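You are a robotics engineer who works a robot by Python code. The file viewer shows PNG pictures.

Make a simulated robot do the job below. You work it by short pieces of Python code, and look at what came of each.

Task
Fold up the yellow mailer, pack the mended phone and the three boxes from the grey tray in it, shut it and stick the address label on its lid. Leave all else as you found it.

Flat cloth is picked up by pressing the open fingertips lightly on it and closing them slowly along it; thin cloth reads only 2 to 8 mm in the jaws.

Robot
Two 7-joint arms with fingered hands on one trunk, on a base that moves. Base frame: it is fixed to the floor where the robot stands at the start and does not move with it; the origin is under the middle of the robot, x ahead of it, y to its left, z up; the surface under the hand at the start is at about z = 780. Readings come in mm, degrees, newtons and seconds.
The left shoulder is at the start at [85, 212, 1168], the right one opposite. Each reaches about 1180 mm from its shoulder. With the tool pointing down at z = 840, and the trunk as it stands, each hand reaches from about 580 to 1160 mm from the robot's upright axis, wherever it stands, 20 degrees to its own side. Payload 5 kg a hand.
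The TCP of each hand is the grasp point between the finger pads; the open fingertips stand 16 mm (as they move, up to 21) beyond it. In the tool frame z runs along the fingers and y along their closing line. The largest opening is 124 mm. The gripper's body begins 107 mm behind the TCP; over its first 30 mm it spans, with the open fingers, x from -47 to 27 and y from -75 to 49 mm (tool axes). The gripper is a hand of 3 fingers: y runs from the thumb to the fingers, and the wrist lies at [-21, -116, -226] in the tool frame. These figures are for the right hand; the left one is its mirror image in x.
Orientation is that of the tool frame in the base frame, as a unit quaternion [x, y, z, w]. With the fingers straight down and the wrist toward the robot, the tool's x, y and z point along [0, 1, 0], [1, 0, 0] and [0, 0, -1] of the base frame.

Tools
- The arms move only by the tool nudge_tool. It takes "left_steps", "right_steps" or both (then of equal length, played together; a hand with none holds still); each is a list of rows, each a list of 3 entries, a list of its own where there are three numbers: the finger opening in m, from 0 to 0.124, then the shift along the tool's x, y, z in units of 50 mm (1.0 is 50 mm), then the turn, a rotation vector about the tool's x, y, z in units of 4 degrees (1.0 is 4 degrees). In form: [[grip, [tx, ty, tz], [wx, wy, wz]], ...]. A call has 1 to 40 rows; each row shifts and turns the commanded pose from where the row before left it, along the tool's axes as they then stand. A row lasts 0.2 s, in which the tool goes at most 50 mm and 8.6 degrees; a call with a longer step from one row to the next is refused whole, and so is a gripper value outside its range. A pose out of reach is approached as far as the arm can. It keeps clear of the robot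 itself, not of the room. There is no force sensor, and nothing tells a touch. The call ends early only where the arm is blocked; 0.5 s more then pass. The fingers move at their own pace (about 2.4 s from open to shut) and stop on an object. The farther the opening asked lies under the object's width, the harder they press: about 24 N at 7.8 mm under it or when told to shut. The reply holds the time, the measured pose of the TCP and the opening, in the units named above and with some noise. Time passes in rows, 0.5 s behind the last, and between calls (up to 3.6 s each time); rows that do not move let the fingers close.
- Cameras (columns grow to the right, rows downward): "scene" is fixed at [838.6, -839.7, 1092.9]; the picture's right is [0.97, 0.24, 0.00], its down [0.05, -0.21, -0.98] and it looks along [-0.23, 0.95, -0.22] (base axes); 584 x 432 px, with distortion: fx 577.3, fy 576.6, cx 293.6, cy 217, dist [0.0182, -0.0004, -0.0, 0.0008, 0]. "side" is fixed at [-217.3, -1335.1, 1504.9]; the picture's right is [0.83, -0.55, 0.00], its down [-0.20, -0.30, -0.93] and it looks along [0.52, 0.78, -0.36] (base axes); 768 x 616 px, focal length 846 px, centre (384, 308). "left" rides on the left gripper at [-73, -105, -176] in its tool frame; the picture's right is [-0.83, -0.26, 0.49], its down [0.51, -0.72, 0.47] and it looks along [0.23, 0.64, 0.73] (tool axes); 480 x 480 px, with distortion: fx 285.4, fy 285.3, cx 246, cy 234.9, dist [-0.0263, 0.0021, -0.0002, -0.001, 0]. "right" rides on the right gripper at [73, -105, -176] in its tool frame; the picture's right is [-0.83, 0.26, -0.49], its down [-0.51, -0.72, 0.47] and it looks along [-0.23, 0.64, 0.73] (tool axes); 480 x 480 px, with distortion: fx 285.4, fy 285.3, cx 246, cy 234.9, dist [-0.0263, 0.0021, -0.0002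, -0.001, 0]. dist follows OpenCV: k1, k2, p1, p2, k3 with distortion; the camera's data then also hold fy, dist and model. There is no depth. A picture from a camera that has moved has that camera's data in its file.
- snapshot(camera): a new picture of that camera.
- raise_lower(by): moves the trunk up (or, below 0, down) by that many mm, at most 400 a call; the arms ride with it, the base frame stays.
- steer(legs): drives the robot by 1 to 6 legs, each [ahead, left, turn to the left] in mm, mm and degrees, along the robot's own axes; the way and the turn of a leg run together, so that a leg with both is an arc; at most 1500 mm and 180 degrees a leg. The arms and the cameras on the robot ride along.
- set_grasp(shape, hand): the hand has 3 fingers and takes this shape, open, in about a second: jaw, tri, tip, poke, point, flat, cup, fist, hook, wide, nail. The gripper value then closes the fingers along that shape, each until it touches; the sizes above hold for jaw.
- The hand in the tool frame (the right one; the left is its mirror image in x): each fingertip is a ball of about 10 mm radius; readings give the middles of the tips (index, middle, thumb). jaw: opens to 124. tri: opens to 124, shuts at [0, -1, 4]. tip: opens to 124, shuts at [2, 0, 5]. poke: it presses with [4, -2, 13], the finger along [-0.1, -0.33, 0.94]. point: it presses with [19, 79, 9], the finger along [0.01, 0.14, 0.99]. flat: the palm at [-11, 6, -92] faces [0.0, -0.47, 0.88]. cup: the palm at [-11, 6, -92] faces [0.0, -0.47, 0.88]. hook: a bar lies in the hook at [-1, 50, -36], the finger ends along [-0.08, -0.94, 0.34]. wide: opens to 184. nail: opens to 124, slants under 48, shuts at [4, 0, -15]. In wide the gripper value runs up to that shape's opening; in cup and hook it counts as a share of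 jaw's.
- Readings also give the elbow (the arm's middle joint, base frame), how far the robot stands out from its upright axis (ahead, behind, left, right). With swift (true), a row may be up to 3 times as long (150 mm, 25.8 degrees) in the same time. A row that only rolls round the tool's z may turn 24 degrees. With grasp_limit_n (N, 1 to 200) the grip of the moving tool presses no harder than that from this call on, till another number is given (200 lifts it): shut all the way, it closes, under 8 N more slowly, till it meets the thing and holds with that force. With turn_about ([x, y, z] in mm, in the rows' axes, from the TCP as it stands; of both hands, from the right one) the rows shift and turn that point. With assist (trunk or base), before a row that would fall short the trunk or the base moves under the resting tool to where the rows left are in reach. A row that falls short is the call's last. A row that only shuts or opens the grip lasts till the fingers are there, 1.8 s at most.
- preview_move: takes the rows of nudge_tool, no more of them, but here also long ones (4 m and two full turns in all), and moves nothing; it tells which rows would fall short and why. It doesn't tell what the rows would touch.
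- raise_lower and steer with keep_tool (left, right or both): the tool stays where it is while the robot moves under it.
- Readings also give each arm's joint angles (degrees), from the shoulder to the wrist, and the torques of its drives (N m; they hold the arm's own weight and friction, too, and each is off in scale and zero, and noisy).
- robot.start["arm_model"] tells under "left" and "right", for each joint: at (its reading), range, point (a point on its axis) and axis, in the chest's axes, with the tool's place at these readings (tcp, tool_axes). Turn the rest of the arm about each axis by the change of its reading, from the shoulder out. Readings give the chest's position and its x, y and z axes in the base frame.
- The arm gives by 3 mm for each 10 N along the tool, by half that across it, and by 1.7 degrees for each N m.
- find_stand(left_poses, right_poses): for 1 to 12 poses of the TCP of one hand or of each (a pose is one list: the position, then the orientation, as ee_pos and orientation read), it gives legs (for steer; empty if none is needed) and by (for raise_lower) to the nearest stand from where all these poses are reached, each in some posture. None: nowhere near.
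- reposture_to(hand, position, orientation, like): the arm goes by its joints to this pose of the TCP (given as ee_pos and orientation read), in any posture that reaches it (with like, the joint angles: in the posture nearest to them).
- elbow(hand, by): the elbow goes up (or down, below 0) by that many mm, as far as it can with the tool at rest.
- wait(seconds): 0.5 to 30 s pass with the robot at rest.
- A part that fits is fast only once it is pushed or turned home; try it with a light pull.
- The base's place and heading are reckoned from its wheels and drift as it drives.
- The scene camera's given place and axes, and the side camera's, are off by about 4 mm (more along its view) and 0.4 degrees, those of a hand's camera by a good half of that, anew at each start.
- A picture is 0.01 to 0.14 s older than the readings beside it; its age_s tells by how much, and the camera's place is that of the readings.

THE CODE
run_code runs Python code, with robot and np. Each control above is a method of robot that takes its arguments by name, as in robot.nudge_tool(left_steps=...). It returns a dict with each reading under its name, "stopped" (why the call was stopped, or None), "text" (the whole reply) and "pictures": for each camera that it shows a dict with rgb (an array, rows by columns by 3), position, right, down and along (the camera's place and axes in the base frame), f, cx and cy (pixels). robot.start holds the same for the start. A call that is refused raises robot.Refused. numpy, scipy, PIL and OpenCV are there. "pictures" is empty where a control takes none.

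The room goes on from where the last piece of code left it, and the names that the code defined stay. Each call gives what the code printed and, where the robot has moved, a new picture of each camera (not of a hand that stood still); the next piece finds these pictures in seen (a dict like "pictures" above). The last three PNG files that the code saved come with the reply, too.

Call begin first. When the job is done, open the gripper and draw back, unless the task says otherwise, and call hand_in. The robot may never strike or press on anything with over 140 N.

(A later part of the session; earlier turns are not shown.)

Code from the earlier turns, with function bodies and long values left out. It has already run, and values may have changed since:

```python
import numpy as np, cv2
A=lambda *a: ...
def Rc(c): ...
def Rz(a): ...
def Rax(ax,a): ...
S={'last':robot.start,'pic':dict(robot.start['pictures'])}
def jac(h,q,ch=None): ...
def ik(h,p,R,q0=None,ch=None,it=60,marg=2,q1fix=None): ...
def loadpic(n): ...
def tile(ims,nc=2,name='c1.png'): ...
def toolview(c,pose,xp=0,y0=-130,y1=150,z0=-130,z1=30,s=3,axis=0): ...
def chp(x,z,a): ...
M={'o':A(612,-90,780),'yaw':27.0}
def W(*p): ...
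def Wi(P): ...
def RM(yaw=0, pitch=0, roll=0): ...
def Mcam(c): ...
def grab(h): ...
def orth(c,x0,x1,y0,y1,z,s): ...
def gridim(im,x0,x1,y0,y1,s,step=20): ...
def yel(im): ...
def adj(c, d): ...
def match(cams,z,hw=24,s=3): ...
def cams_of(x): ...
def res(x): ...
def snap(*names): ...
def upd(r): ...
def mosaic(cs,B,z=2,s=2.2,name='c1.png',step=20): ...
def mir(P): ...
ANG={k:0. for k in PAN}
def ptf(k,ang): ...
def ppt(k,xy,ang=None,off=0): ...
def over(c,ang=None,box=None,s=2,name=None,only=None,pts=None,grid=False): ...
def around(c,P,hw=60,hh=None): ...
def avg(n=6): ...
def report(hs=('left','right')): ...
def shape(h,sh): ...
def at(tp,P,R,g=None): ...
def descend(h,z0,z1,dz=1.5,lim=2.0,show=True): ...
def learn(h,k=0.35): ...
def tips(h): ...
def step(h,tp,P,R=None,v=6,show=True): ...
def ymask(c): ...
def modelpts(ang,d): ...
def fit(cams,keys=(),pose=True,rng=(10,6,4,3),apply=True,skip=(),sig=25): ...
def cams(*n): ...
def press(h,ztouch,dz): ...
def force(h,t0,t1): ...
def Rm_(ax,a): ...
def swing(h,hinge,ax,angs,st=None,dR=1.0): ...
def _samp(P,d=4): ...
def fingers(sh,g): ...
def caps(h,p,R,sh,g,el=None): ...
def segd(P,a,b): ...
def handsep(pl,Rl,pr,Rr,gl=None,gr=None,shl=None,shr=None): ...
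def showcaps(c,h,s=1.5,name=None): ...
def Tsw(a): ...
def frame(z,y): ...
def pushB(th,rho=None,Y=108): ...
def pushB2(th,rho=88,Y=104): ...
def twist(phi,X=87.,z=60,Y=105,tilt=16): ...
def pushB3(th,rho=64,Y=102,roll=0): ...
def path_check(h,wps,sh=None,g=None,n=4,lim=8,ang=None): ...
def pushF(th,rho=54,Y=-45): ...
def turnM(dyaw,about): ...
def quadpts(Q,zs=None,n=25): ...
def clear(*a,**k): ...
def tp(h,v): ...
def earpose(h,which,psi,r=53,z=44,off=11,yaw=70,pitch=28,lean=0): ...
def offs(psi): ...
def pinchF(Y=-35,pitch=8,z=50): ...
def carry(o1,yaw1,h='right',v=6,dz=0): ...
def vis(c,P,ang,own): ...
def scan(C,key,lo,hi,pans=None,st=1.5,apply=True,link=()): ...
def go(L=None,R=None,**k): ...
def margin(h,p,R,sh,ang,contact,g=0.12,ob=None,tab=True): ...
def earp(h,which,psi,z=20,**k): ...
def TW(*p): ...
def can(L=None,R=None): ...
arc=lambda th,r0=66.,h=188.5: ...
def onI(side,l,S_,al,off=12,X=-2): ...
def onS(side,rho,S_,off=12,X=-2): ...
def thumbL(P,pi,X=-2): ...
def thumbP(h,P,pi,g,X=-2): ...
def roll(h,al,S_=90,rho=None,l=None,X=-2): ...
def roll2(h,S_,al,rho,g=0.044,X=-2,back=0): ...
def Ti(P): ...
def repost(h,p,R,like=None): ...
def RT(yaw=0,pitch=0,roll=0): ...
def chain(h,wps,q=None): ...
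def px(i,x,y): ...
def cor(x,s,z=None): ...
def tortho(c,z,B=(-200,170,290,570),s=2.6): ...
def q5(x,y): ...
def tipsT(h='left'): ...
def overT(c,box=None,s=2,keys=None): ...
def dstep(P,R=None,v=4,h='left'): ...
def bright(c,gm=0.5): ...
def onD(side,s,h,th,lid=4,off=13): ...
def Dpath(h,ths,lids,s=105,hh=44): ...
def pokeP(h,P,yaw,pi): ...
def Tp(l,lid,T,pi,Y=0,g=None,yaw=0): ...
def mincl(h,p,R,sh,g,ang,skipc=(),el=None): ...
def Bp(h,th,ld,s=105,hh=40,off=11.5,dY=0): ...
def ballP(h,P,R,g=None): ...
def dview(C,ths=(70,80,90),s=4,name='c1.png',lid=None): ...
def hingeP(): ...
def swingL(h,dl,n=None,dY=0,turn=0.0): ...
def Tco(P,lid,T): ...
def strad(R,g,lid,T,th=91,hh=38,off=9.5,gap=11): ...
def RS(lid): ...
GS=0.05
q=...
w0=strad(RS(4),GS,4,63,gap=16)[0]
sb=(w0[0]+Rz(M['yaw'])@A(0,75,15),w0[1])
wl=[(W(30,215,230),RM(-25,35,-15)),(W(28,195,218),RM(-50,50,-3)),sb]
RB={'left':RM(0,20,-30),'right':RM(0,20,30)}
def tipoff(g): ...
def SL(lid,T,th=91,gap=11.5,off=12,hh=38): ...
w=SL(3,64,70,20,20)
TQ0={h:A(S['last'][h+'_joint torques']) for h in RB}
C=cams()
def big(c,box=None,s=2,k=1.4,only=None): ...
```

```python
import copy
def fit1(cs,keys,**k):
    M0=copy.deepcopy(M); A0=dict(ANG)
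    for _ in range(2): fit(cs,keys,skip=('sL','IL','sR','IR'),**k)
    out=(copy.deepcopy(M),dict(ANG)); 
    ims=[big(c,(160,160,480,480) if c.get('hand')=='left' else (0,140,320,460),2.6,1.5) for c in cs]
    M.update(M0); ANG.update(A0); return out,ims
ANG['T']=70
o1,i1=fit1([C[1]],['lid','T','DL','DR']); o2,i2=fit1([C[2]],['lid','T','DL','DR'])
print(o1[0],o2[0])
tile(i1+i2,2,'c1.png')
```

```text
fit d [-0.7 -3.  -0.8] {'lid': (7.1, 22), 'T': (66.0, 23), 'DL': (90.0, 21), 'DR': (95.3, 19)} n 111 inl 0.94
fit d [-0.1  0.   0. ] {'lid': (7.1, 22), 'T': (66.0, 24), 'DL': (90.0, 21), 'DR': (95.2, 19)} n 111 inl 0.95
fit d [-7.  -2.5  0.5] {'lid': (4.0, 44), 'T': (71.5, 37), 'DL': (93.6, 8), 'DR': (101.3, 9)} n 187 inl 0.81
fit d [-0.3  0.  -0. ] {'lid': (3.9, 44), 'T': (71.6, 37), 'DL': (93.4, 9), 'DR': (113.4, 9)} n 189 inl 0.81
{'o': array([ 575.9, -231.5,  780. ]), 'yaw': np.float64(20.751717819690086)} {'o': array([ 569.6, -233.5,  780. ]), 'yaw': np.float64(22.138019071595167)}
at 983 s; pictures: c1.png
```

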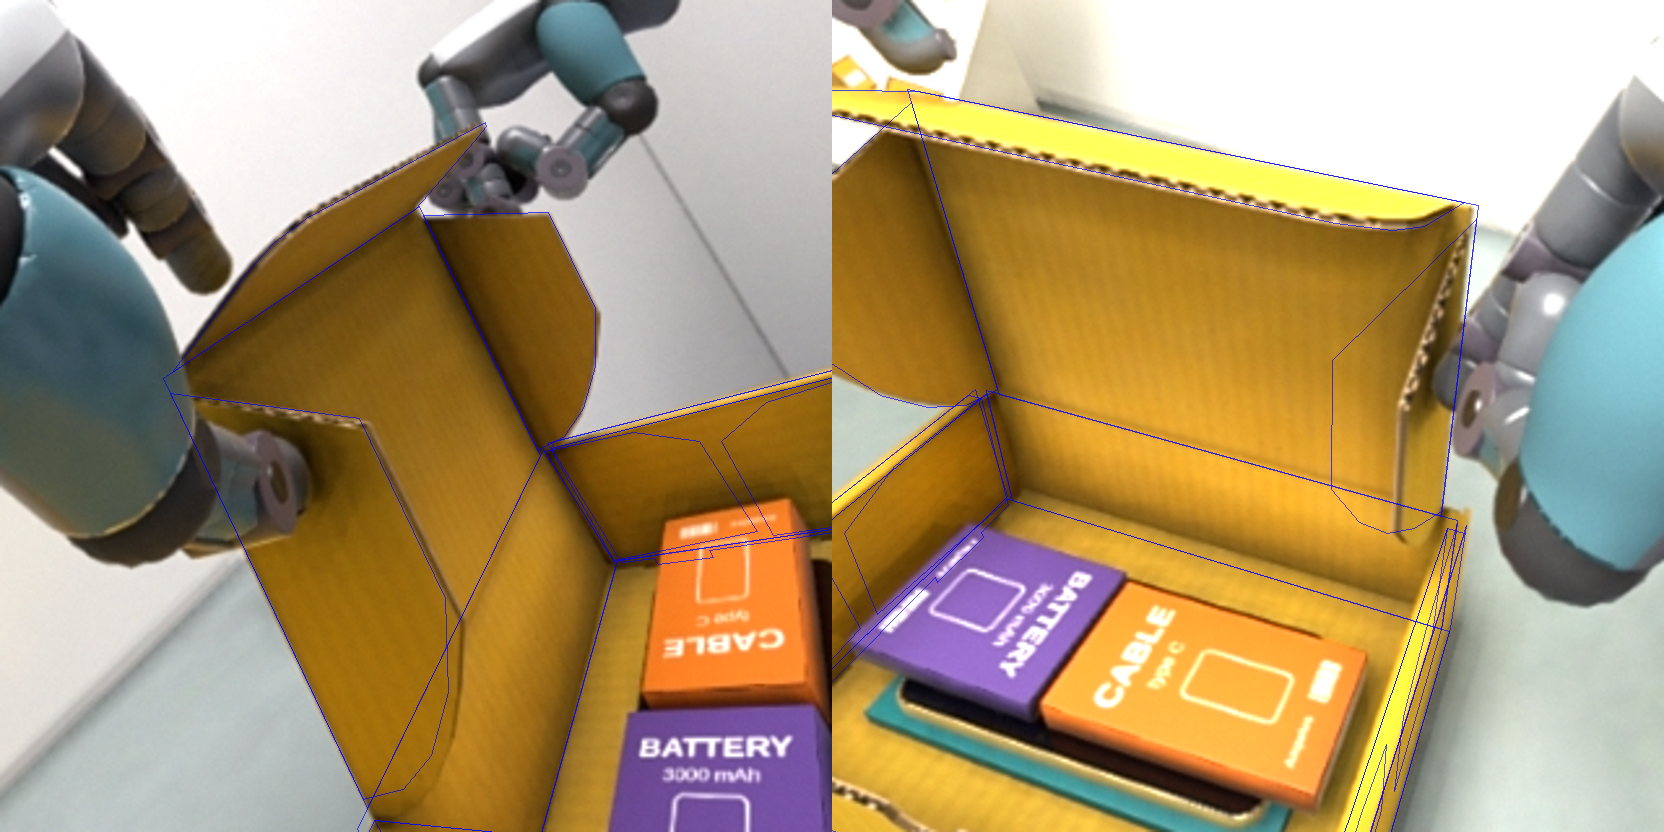

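```python
ANG.update(lid=6,T=68,DL=90,DR=91)
def stepB(seq):
    wl=[SL(l,T,91,11.5,10.5) for l,T in seq]
    print([(round(w[1]),round(w[2])) for w in wl])
    go(L=[w[0] for w in wl],R=[Bp('right',90,l,hh=38,off=9) for l,T in seq],v=4,quiet=True)
    for h in RB: print(h,force(h,TQ0[h],A(S['last'][h+'_joint torques'])),S['last'][h+'_fingertips'],tips(h).round(1).tolist())
    C=cams(); ANG.update(DL=90,DR=91,lid=seq[-1][0],T=seq[-1][1]); fit(C,['lid'],pose=False,skip=('sL','IL','sR','IR','DL','DR','T'))
    tile([big(C[1],(160,160,480,480),2.6,1.7),big(C[2],(0,140,320,460),2.6,1.2),big(C[0],(60,112,380,432),2.6,1.0)],2,'c1.png')
    return C
C=stepB([(7,67),(10,68),(14,70),(18,71),(22,72)])
```

```text
[(111, 25), (110, 23), (109, 20), (109, 18), (109, 16)]
left [ 4.3 -0.3  5.5] [[0.0, 35.3, 5.4], [12.5, -3.1, -56.6], [0.6, -35.7, 3.7]] [[14.3, 76.8, 218.3], [-4.6, 148.3, 220.0], [4.5, 115.2, 159.4]]
right [2.8 0.7 0. ] [[4.4, 2.0, 3.9], [-13.1, -3.5, -56.7], [7.6, -4.3, -49.7]] [[7.2, -113.6, 155.6], [-12.7, -159.0, 194.9], [-15.0, -137.6, 198.7]]
fit d [ 0. -0.  0.] {'lid': (18.4, 40)} n 380 inl 0.64
at 986 s; pictures: scene, right, left, side, c1.png
```

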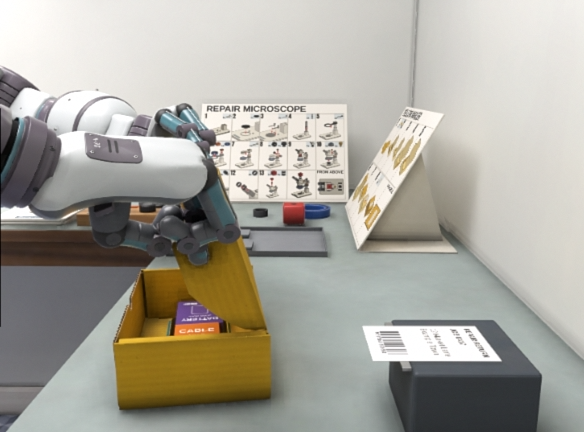

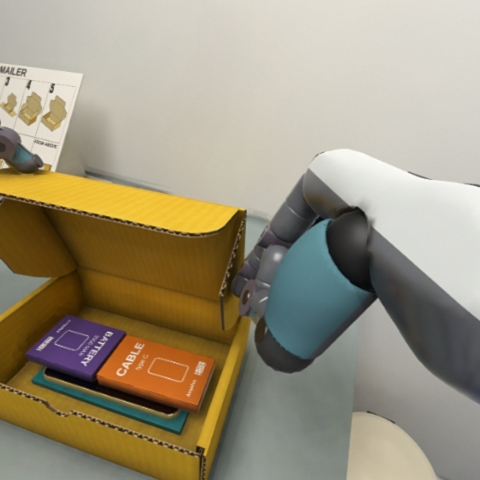

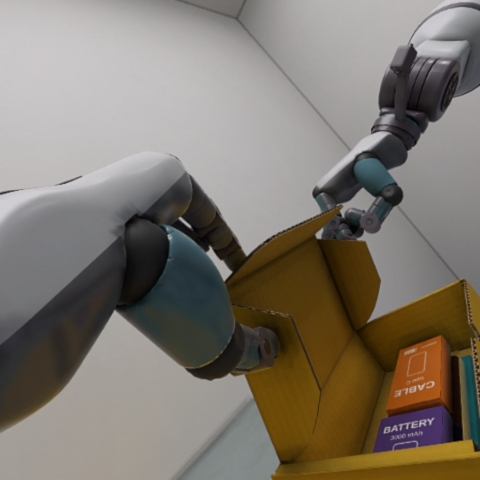

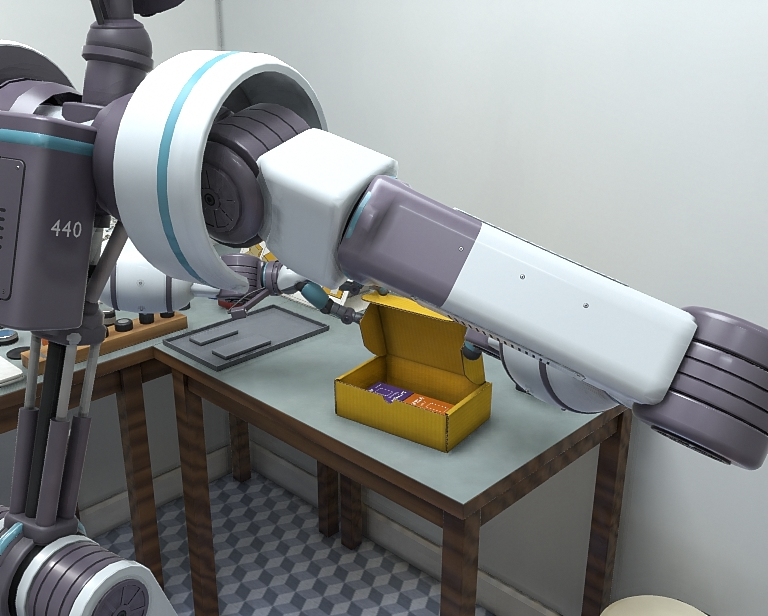

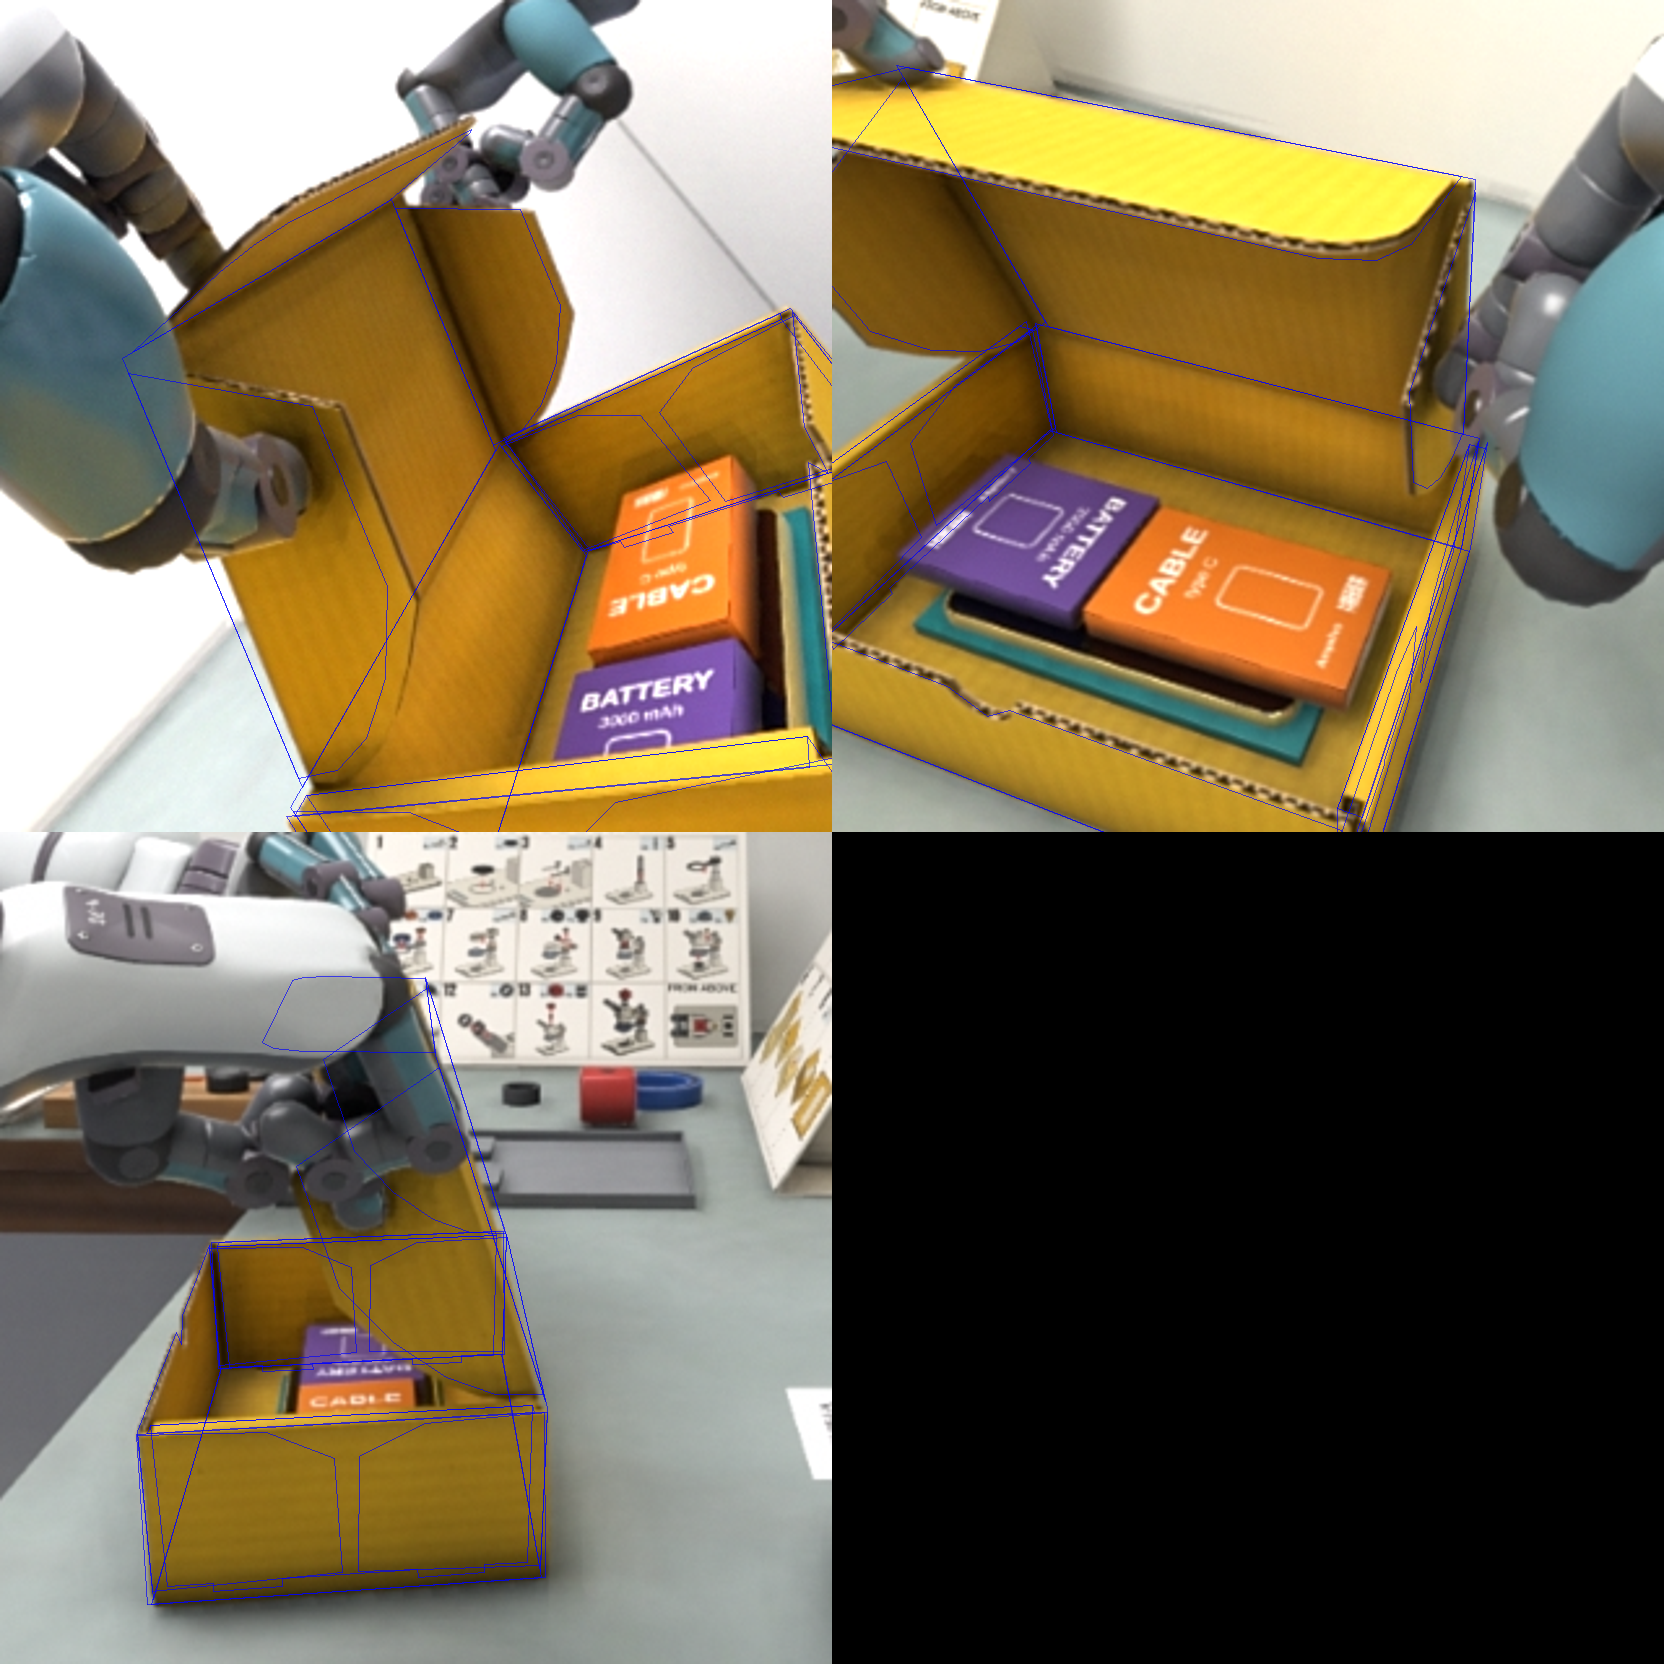

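```python
C=stepB([(25,73),(29,73),(33,74),(37,74)])
```

```text
[(109, 14), (110, 12), (110, 10), (111, 9)]
left [ 6.8 -4.   9. ] [[0.0, 35.3, 5.4], [12.5, -3.1, -56.6], [0.6, -35.7, 3.7]] [[-15.8, 75.5, 200.0], [-34.2, 147.2, 199.1], [-17.2, 114.0, 140.3]]
right [ 6.9  2.7 -1.9] [[3.8, 0.6, 3.5], [-13.1, -3.5, -56.7], [7.6, -4.3, -49.7]] [[-15.1, -114.5, 135.0], [-33.6, -158.9, 175.0], [-35.8, -137.5, 178.7]]
fit d [ 0. -0.  0.] {'lid': (34.1, 19)} n 383 inl 0.64
at 988 s; pictures: scene, right, left, side, c1.png
```

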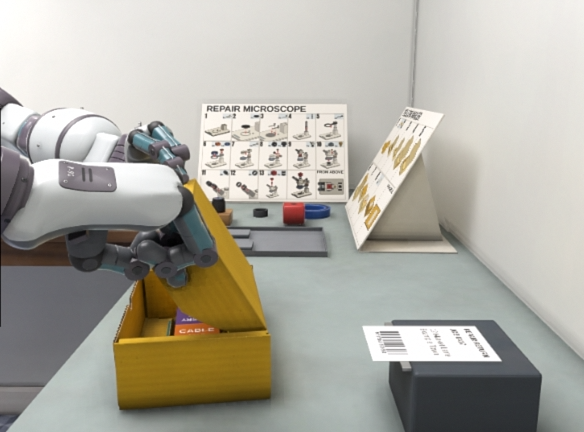

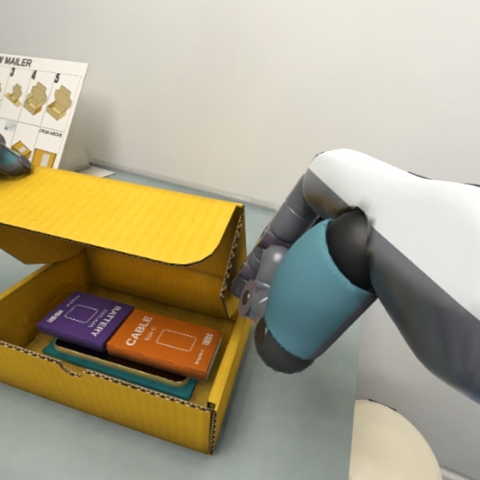

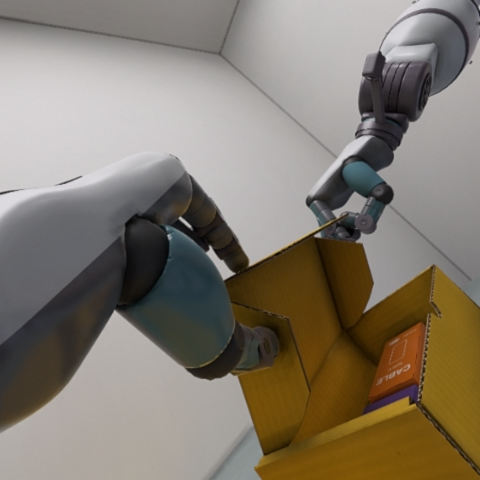

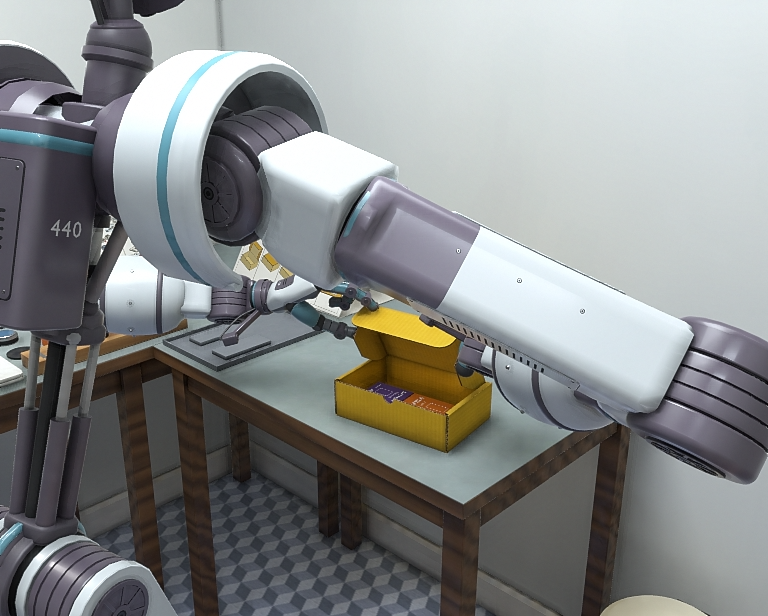

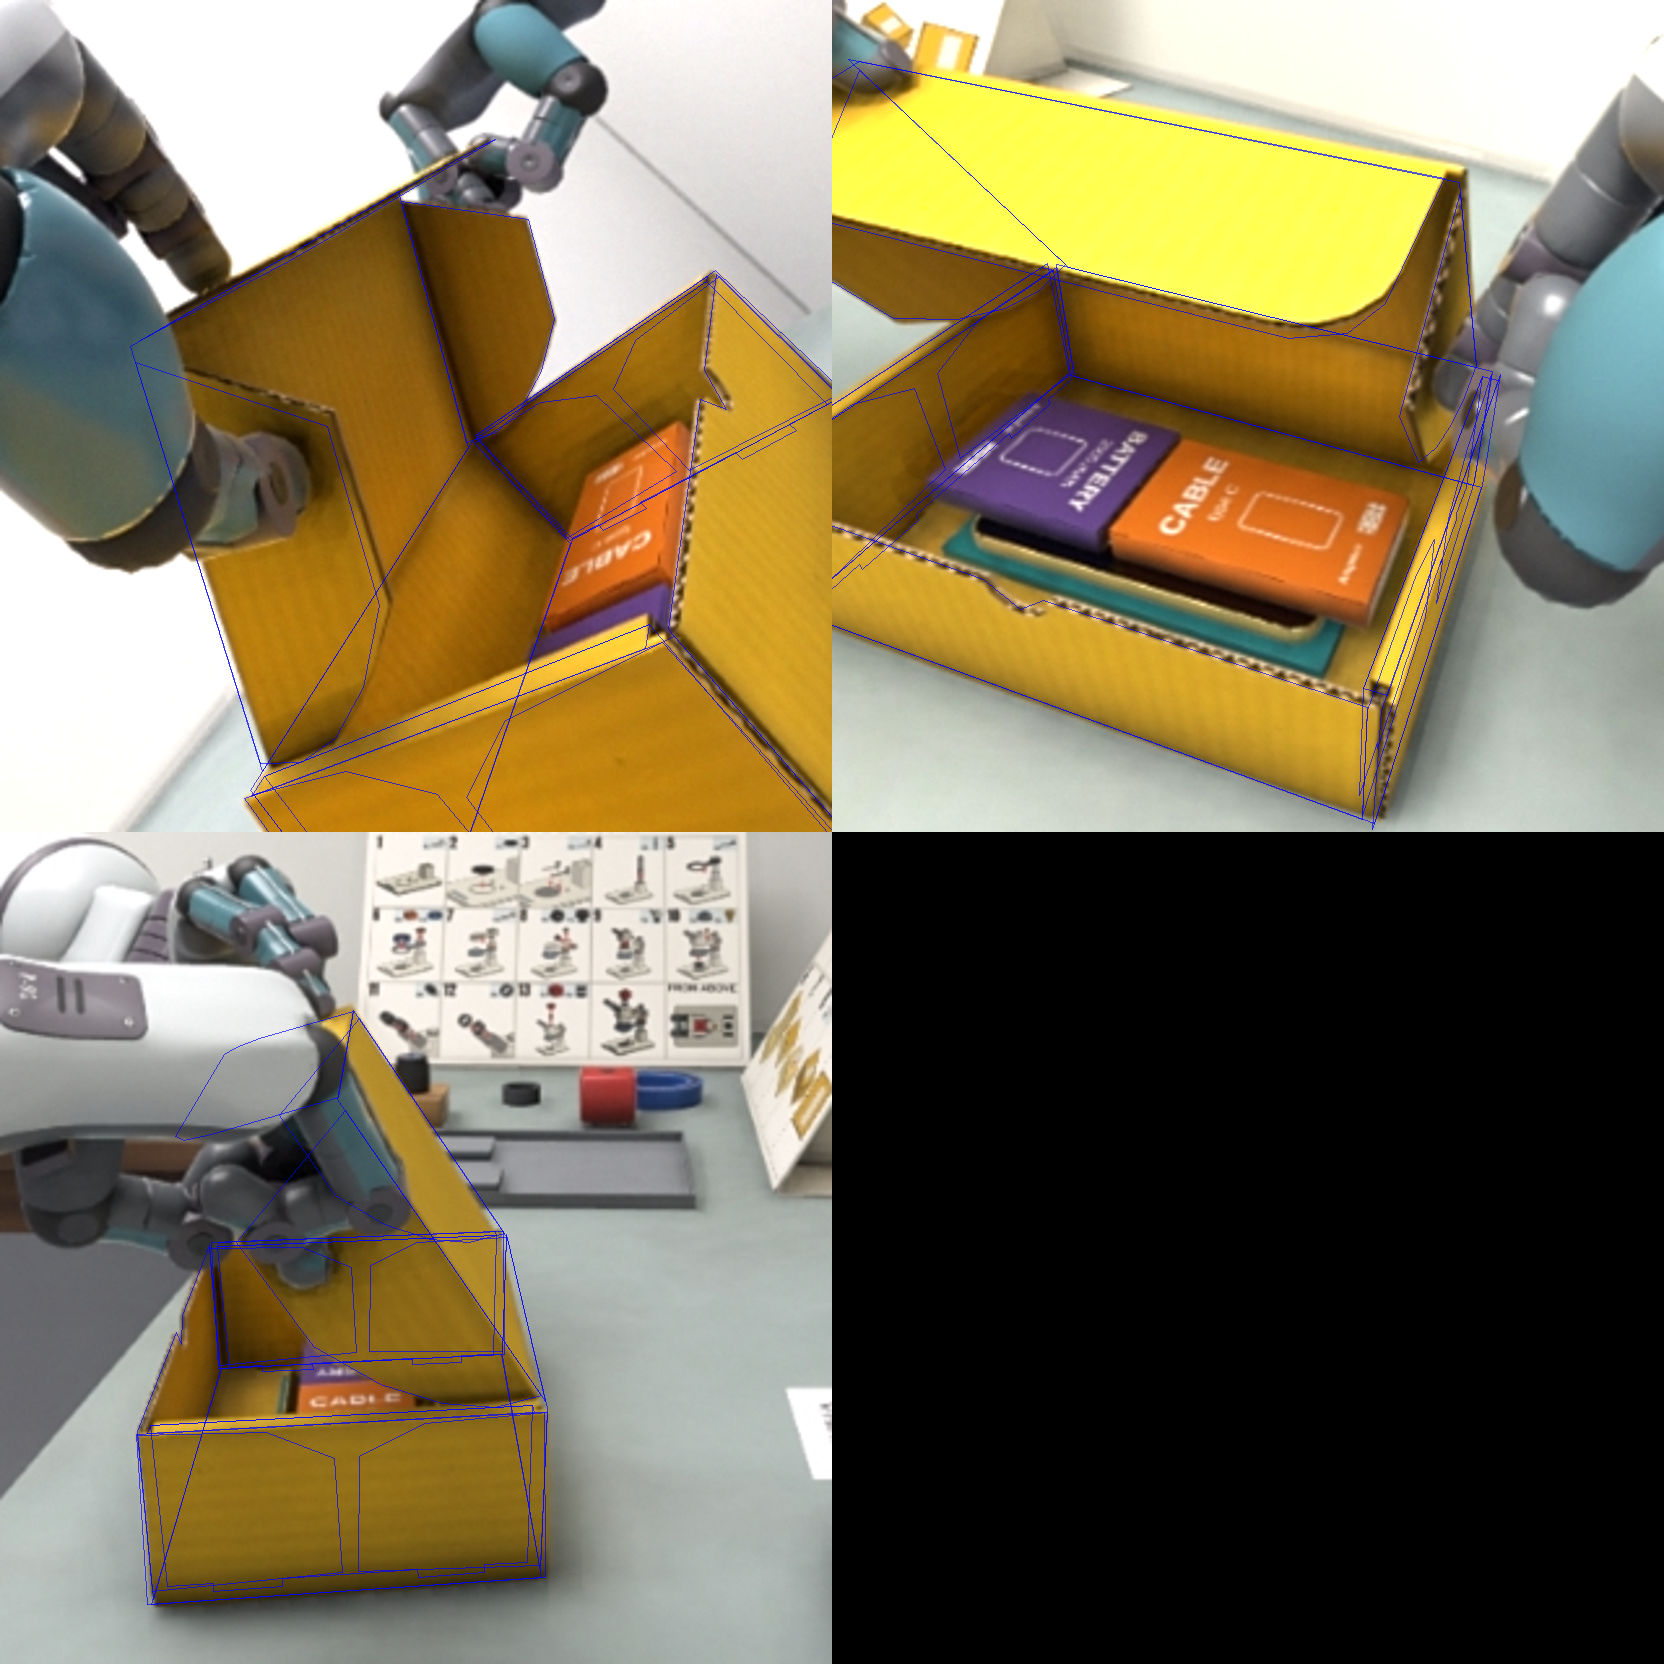

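```python
for l in (45,53,60):
    w=SL(l,74,91,11.5,10.5)[0]; q,e,el=ik('left',w[0],w[1]); print(l,[(n,min(a[2],b[2])-r) for n,a,b,r in caps('left',w[0],w[1],'tip',GS,el) if n in('cam','wrist','w6','bulge','th0')])
C=stepB([(41,74),(45,74),(49,74),(53,74)])
```

```text
45 [('wrist', np.float64(131.66316529535288)), ('cam', np.float64(101.85846335056056)), ('cam', np.float64(111.85846335056056)), ('th0', np.float64(124.29015414309868)), ('w6', np.float64(112.06545497319541)), ('bulge', np.float64(106.06538569138291))]
53 [('wrist', np.float64(112.10724264672751)), ('cam', np.float64(77.3330203818332)), ('cam', np.float64(87.3330203818332)), ('th0', np.float64(108.02316180895889)), ('w6', np.float64(91.60722637592971)), ('bulge', np.float64(87.6116743719553))]
60 [('wrist', np.float64(93.95083974167233)), ('cam', np.float64(55.038400940005545)), ('cam', np.float64(65.03840094000554)), ('th0', np.float64(92.83339250833501)), ('w6', np.float64(72.68713637347605)), ('bulge', np.float64(70.89987488007739))]
[(111, 7), (112, 5), (113, 4), (114, 2)]
left [ 5.9 -3.2 12.1] [[0.0, 35.3, 5.4], [12.5, -3.1, -56.6], [0.6, -35.7, 3.7]] [[-43.5, 76.0, 173.8], [-61.6, 147.7, 169.9], [-36.5, 114.2, 114.3]]
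right [ 6.4  2.2 -0.4] [[3.8, 0.6, 3.5], [-13.1, -3.5, -56.7], [7.6, -4.3, -49.7]] [[-29.4, -114.7, 106.7], [-47.9, -159.4, 146.5], [-50.2, -138.0, 150.3]]
fit d [-0.  0.  0.] {'lid': (46.9, 59)} n 478 inl 0.62
at 991 s; pictures: scene, right, left, side, c1.png
```

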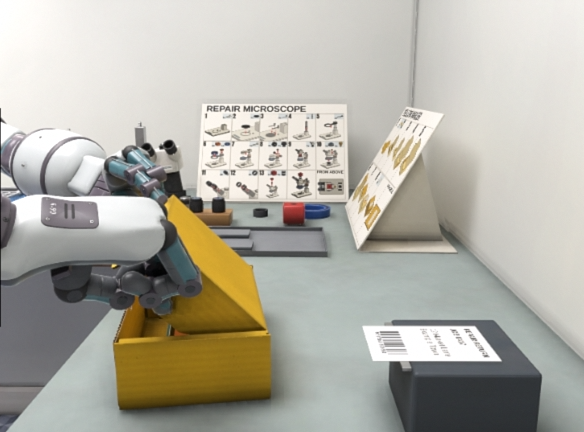

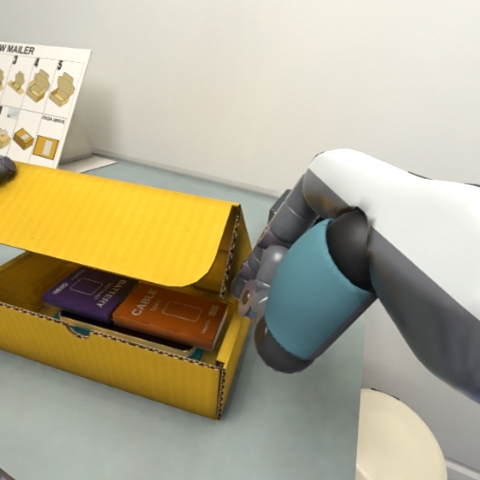

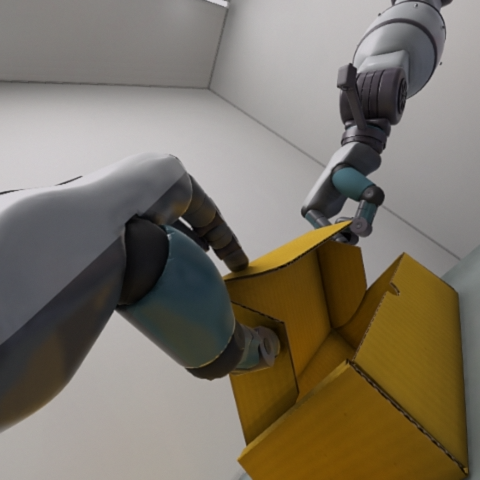

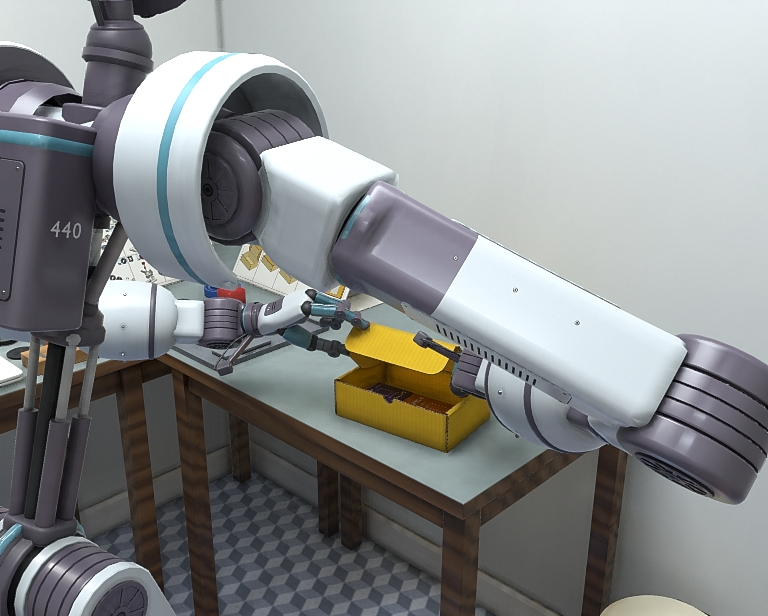

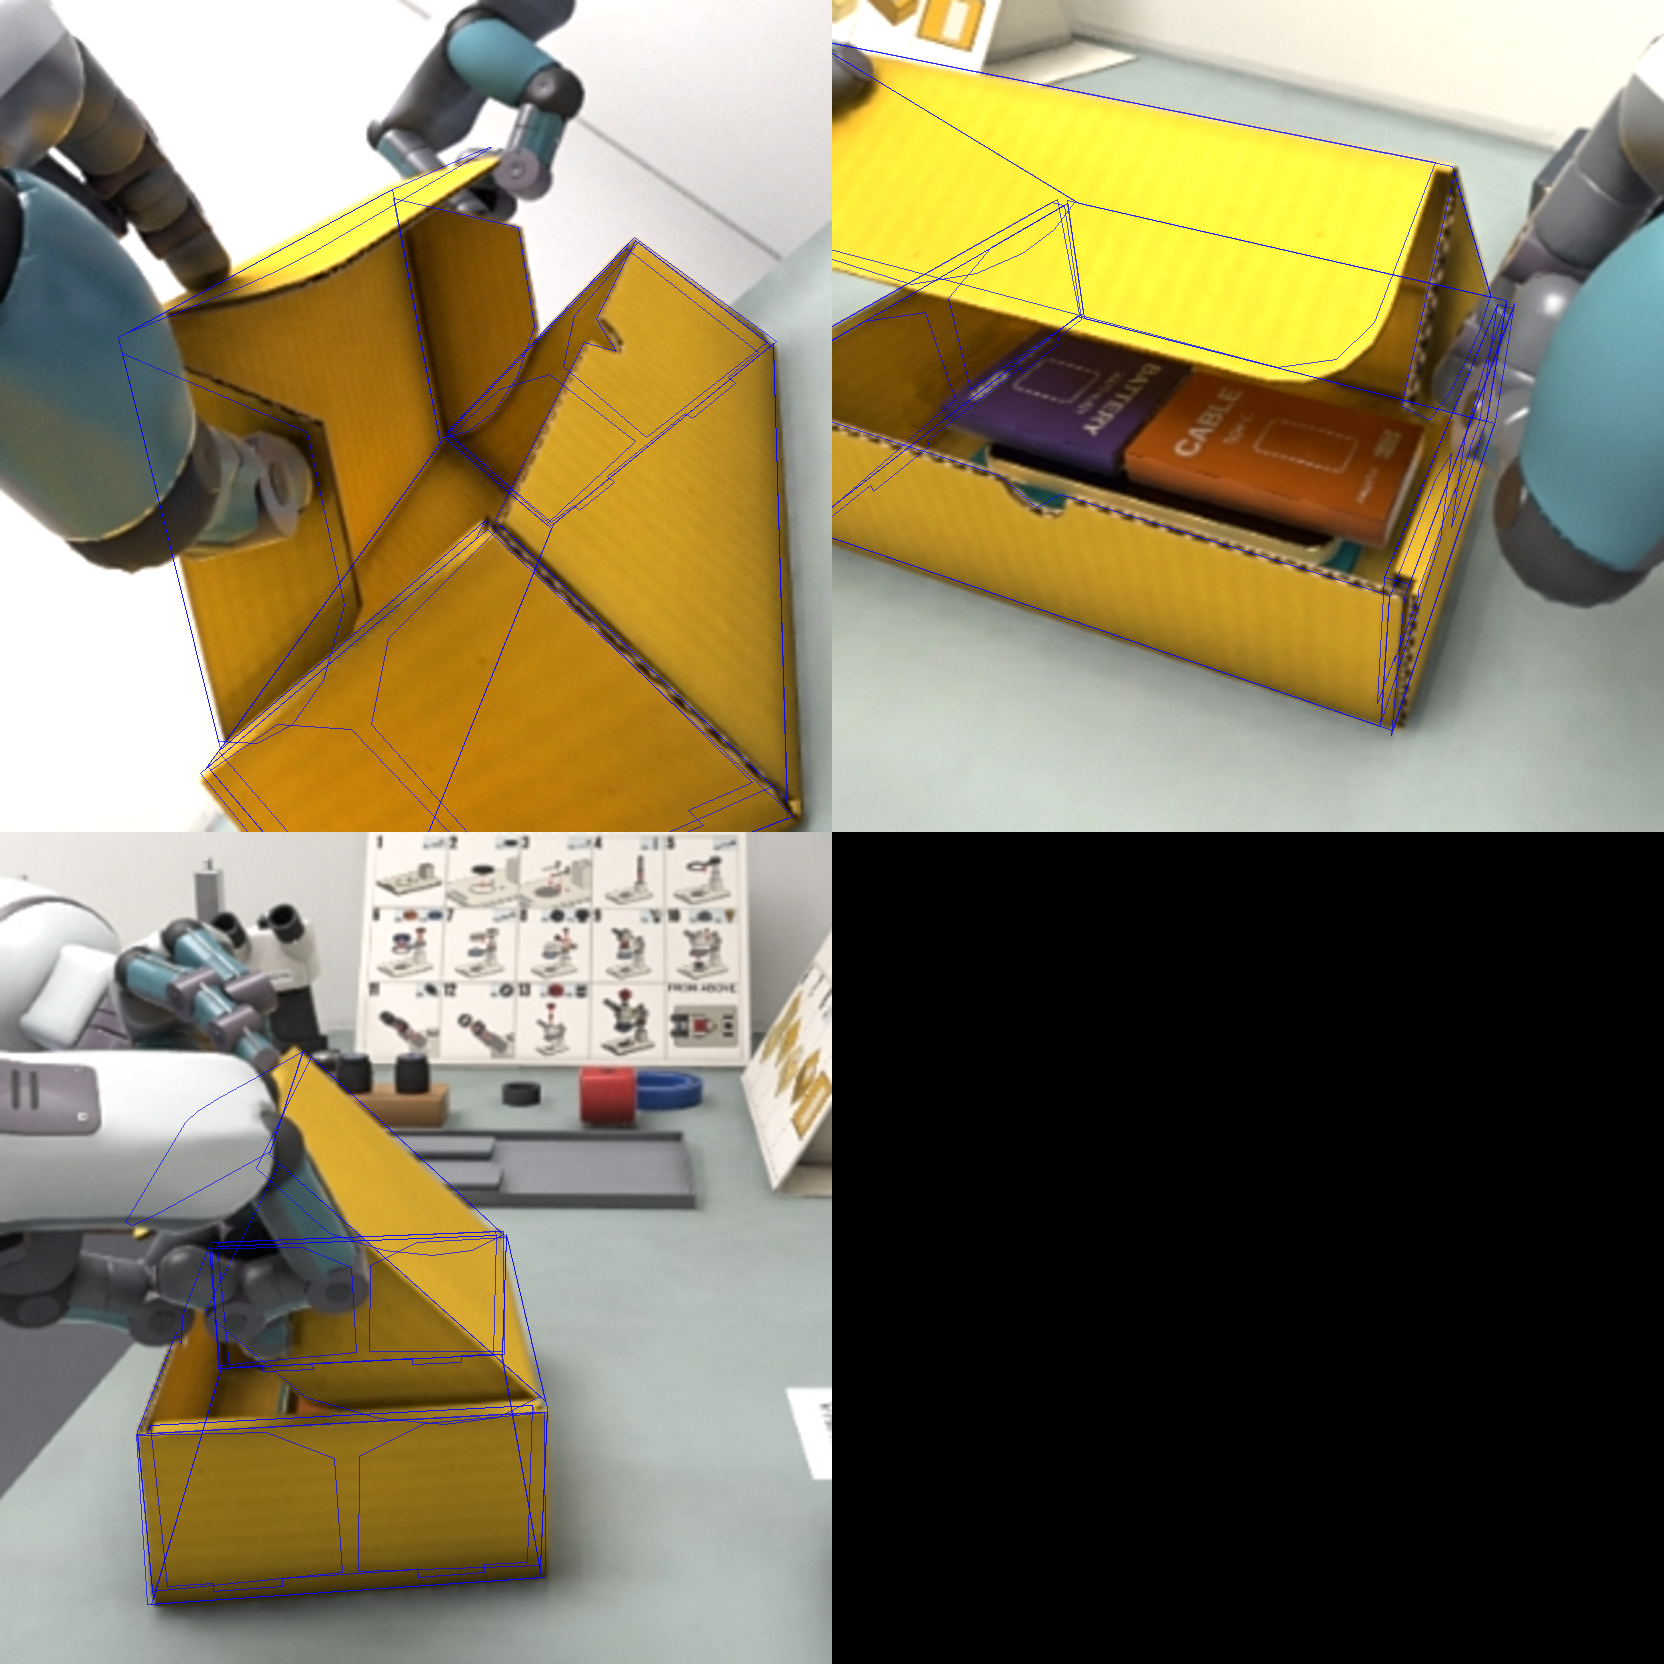

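```python
for l in (57,61):
    w=SL(l,74,91,11.5,10.5)[0]; q,e,el=ik('left',w[0],w[1]); print(l,mincl('left',w[0],w[1],'tip',GS,dict(lid=l-5,T=78),('ix2',),el),mincl('left',w[0],w[1],'tip',GS,dict(lid=l-5,T=78),('ix2','th2'),el),el)
    w=Bp('right',90,l,hh=36,off=9); print(mincl('right',w[0],w[1],'poke',GS,dict(lid=l-5,T=78,DR=100),('ix1',)))
def stepB(seq,hh=38):
    wl=[SL(l,T,91,11.5,10.5,hh) for l,T in seq]
    print([(round(w[1]),round(w[2])) for w in wl])
    go(L=[w[0] for w in wl],R=[Bp('right',90,l,hh=hh-3,off=9) for l,T in seq],v=4,quiet=True)
    for h in RB: print(h,force(h,TQ0[h],A(S['last'][h+'_joint torques'])),S['last'][h+'_fingertips'],tips(h).round(1).tolist())
    C=cams(); ANG.update(DL=90,DR=91,lid=seq[-1][0]-5,T=seq[-1][1]+4); fit(C,['lid','T'],pose=False,skip=('sL','IL','sR','IR','DL','DR'))
    tile([big(C[1],(160,160,480,480),2.6,1.7),big(C[2],(0,140,320,460),2.6,1.2),big(C[0],(60,112,380,432),2.6,1.0)],2,'c1.png')
    return C
C=stepB([(57,74),(61,74)])
```

```text
57 (np.float64(-1.6200924641068983), 'th2-DL') (np.float64(17.905141065188765), 'ix1-T') [-88.5 166.8 996.5]
(np.float64(6.073115652656359), 'ix2-DR')
61 (np.float64(-1.786229489371312), 'th2-DL') (np.float64(17.997413562924553), 'ix1-T') [-92.7 160.2 990.1]
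(np.float64(6.069663281572442), 'ix2-DR')
[(115, 1), (116, -1)]
left [ 3.7 -1.7 13.1] [[0.0, 35.3, 5.4], [12.5, -3.1, -56.6], [0.6, -35.7, 3.7]] [[-55.1, 76.3, 158.6], [-72.9, 147.9, 153.6], [-43.8, 114.7, 99.9]]
right [ 8.5  4.  -2.3] [[5.7, 0.9, 4.3], [-13.1, -3.5, -56.7], [8.1, -5.1, -50.3]] [[-31.6, -112.9, 95.1], [-50.4, -159.6, 134.5], [-53.7, -138.1, 138.7]]
fit d [0. 0. 0.] {'lid': (54.1, 72), 'T': (80.7, 51)} n 532 inl 0.64
at 994 s; pictures: scene, right, left, side, c1.png
```

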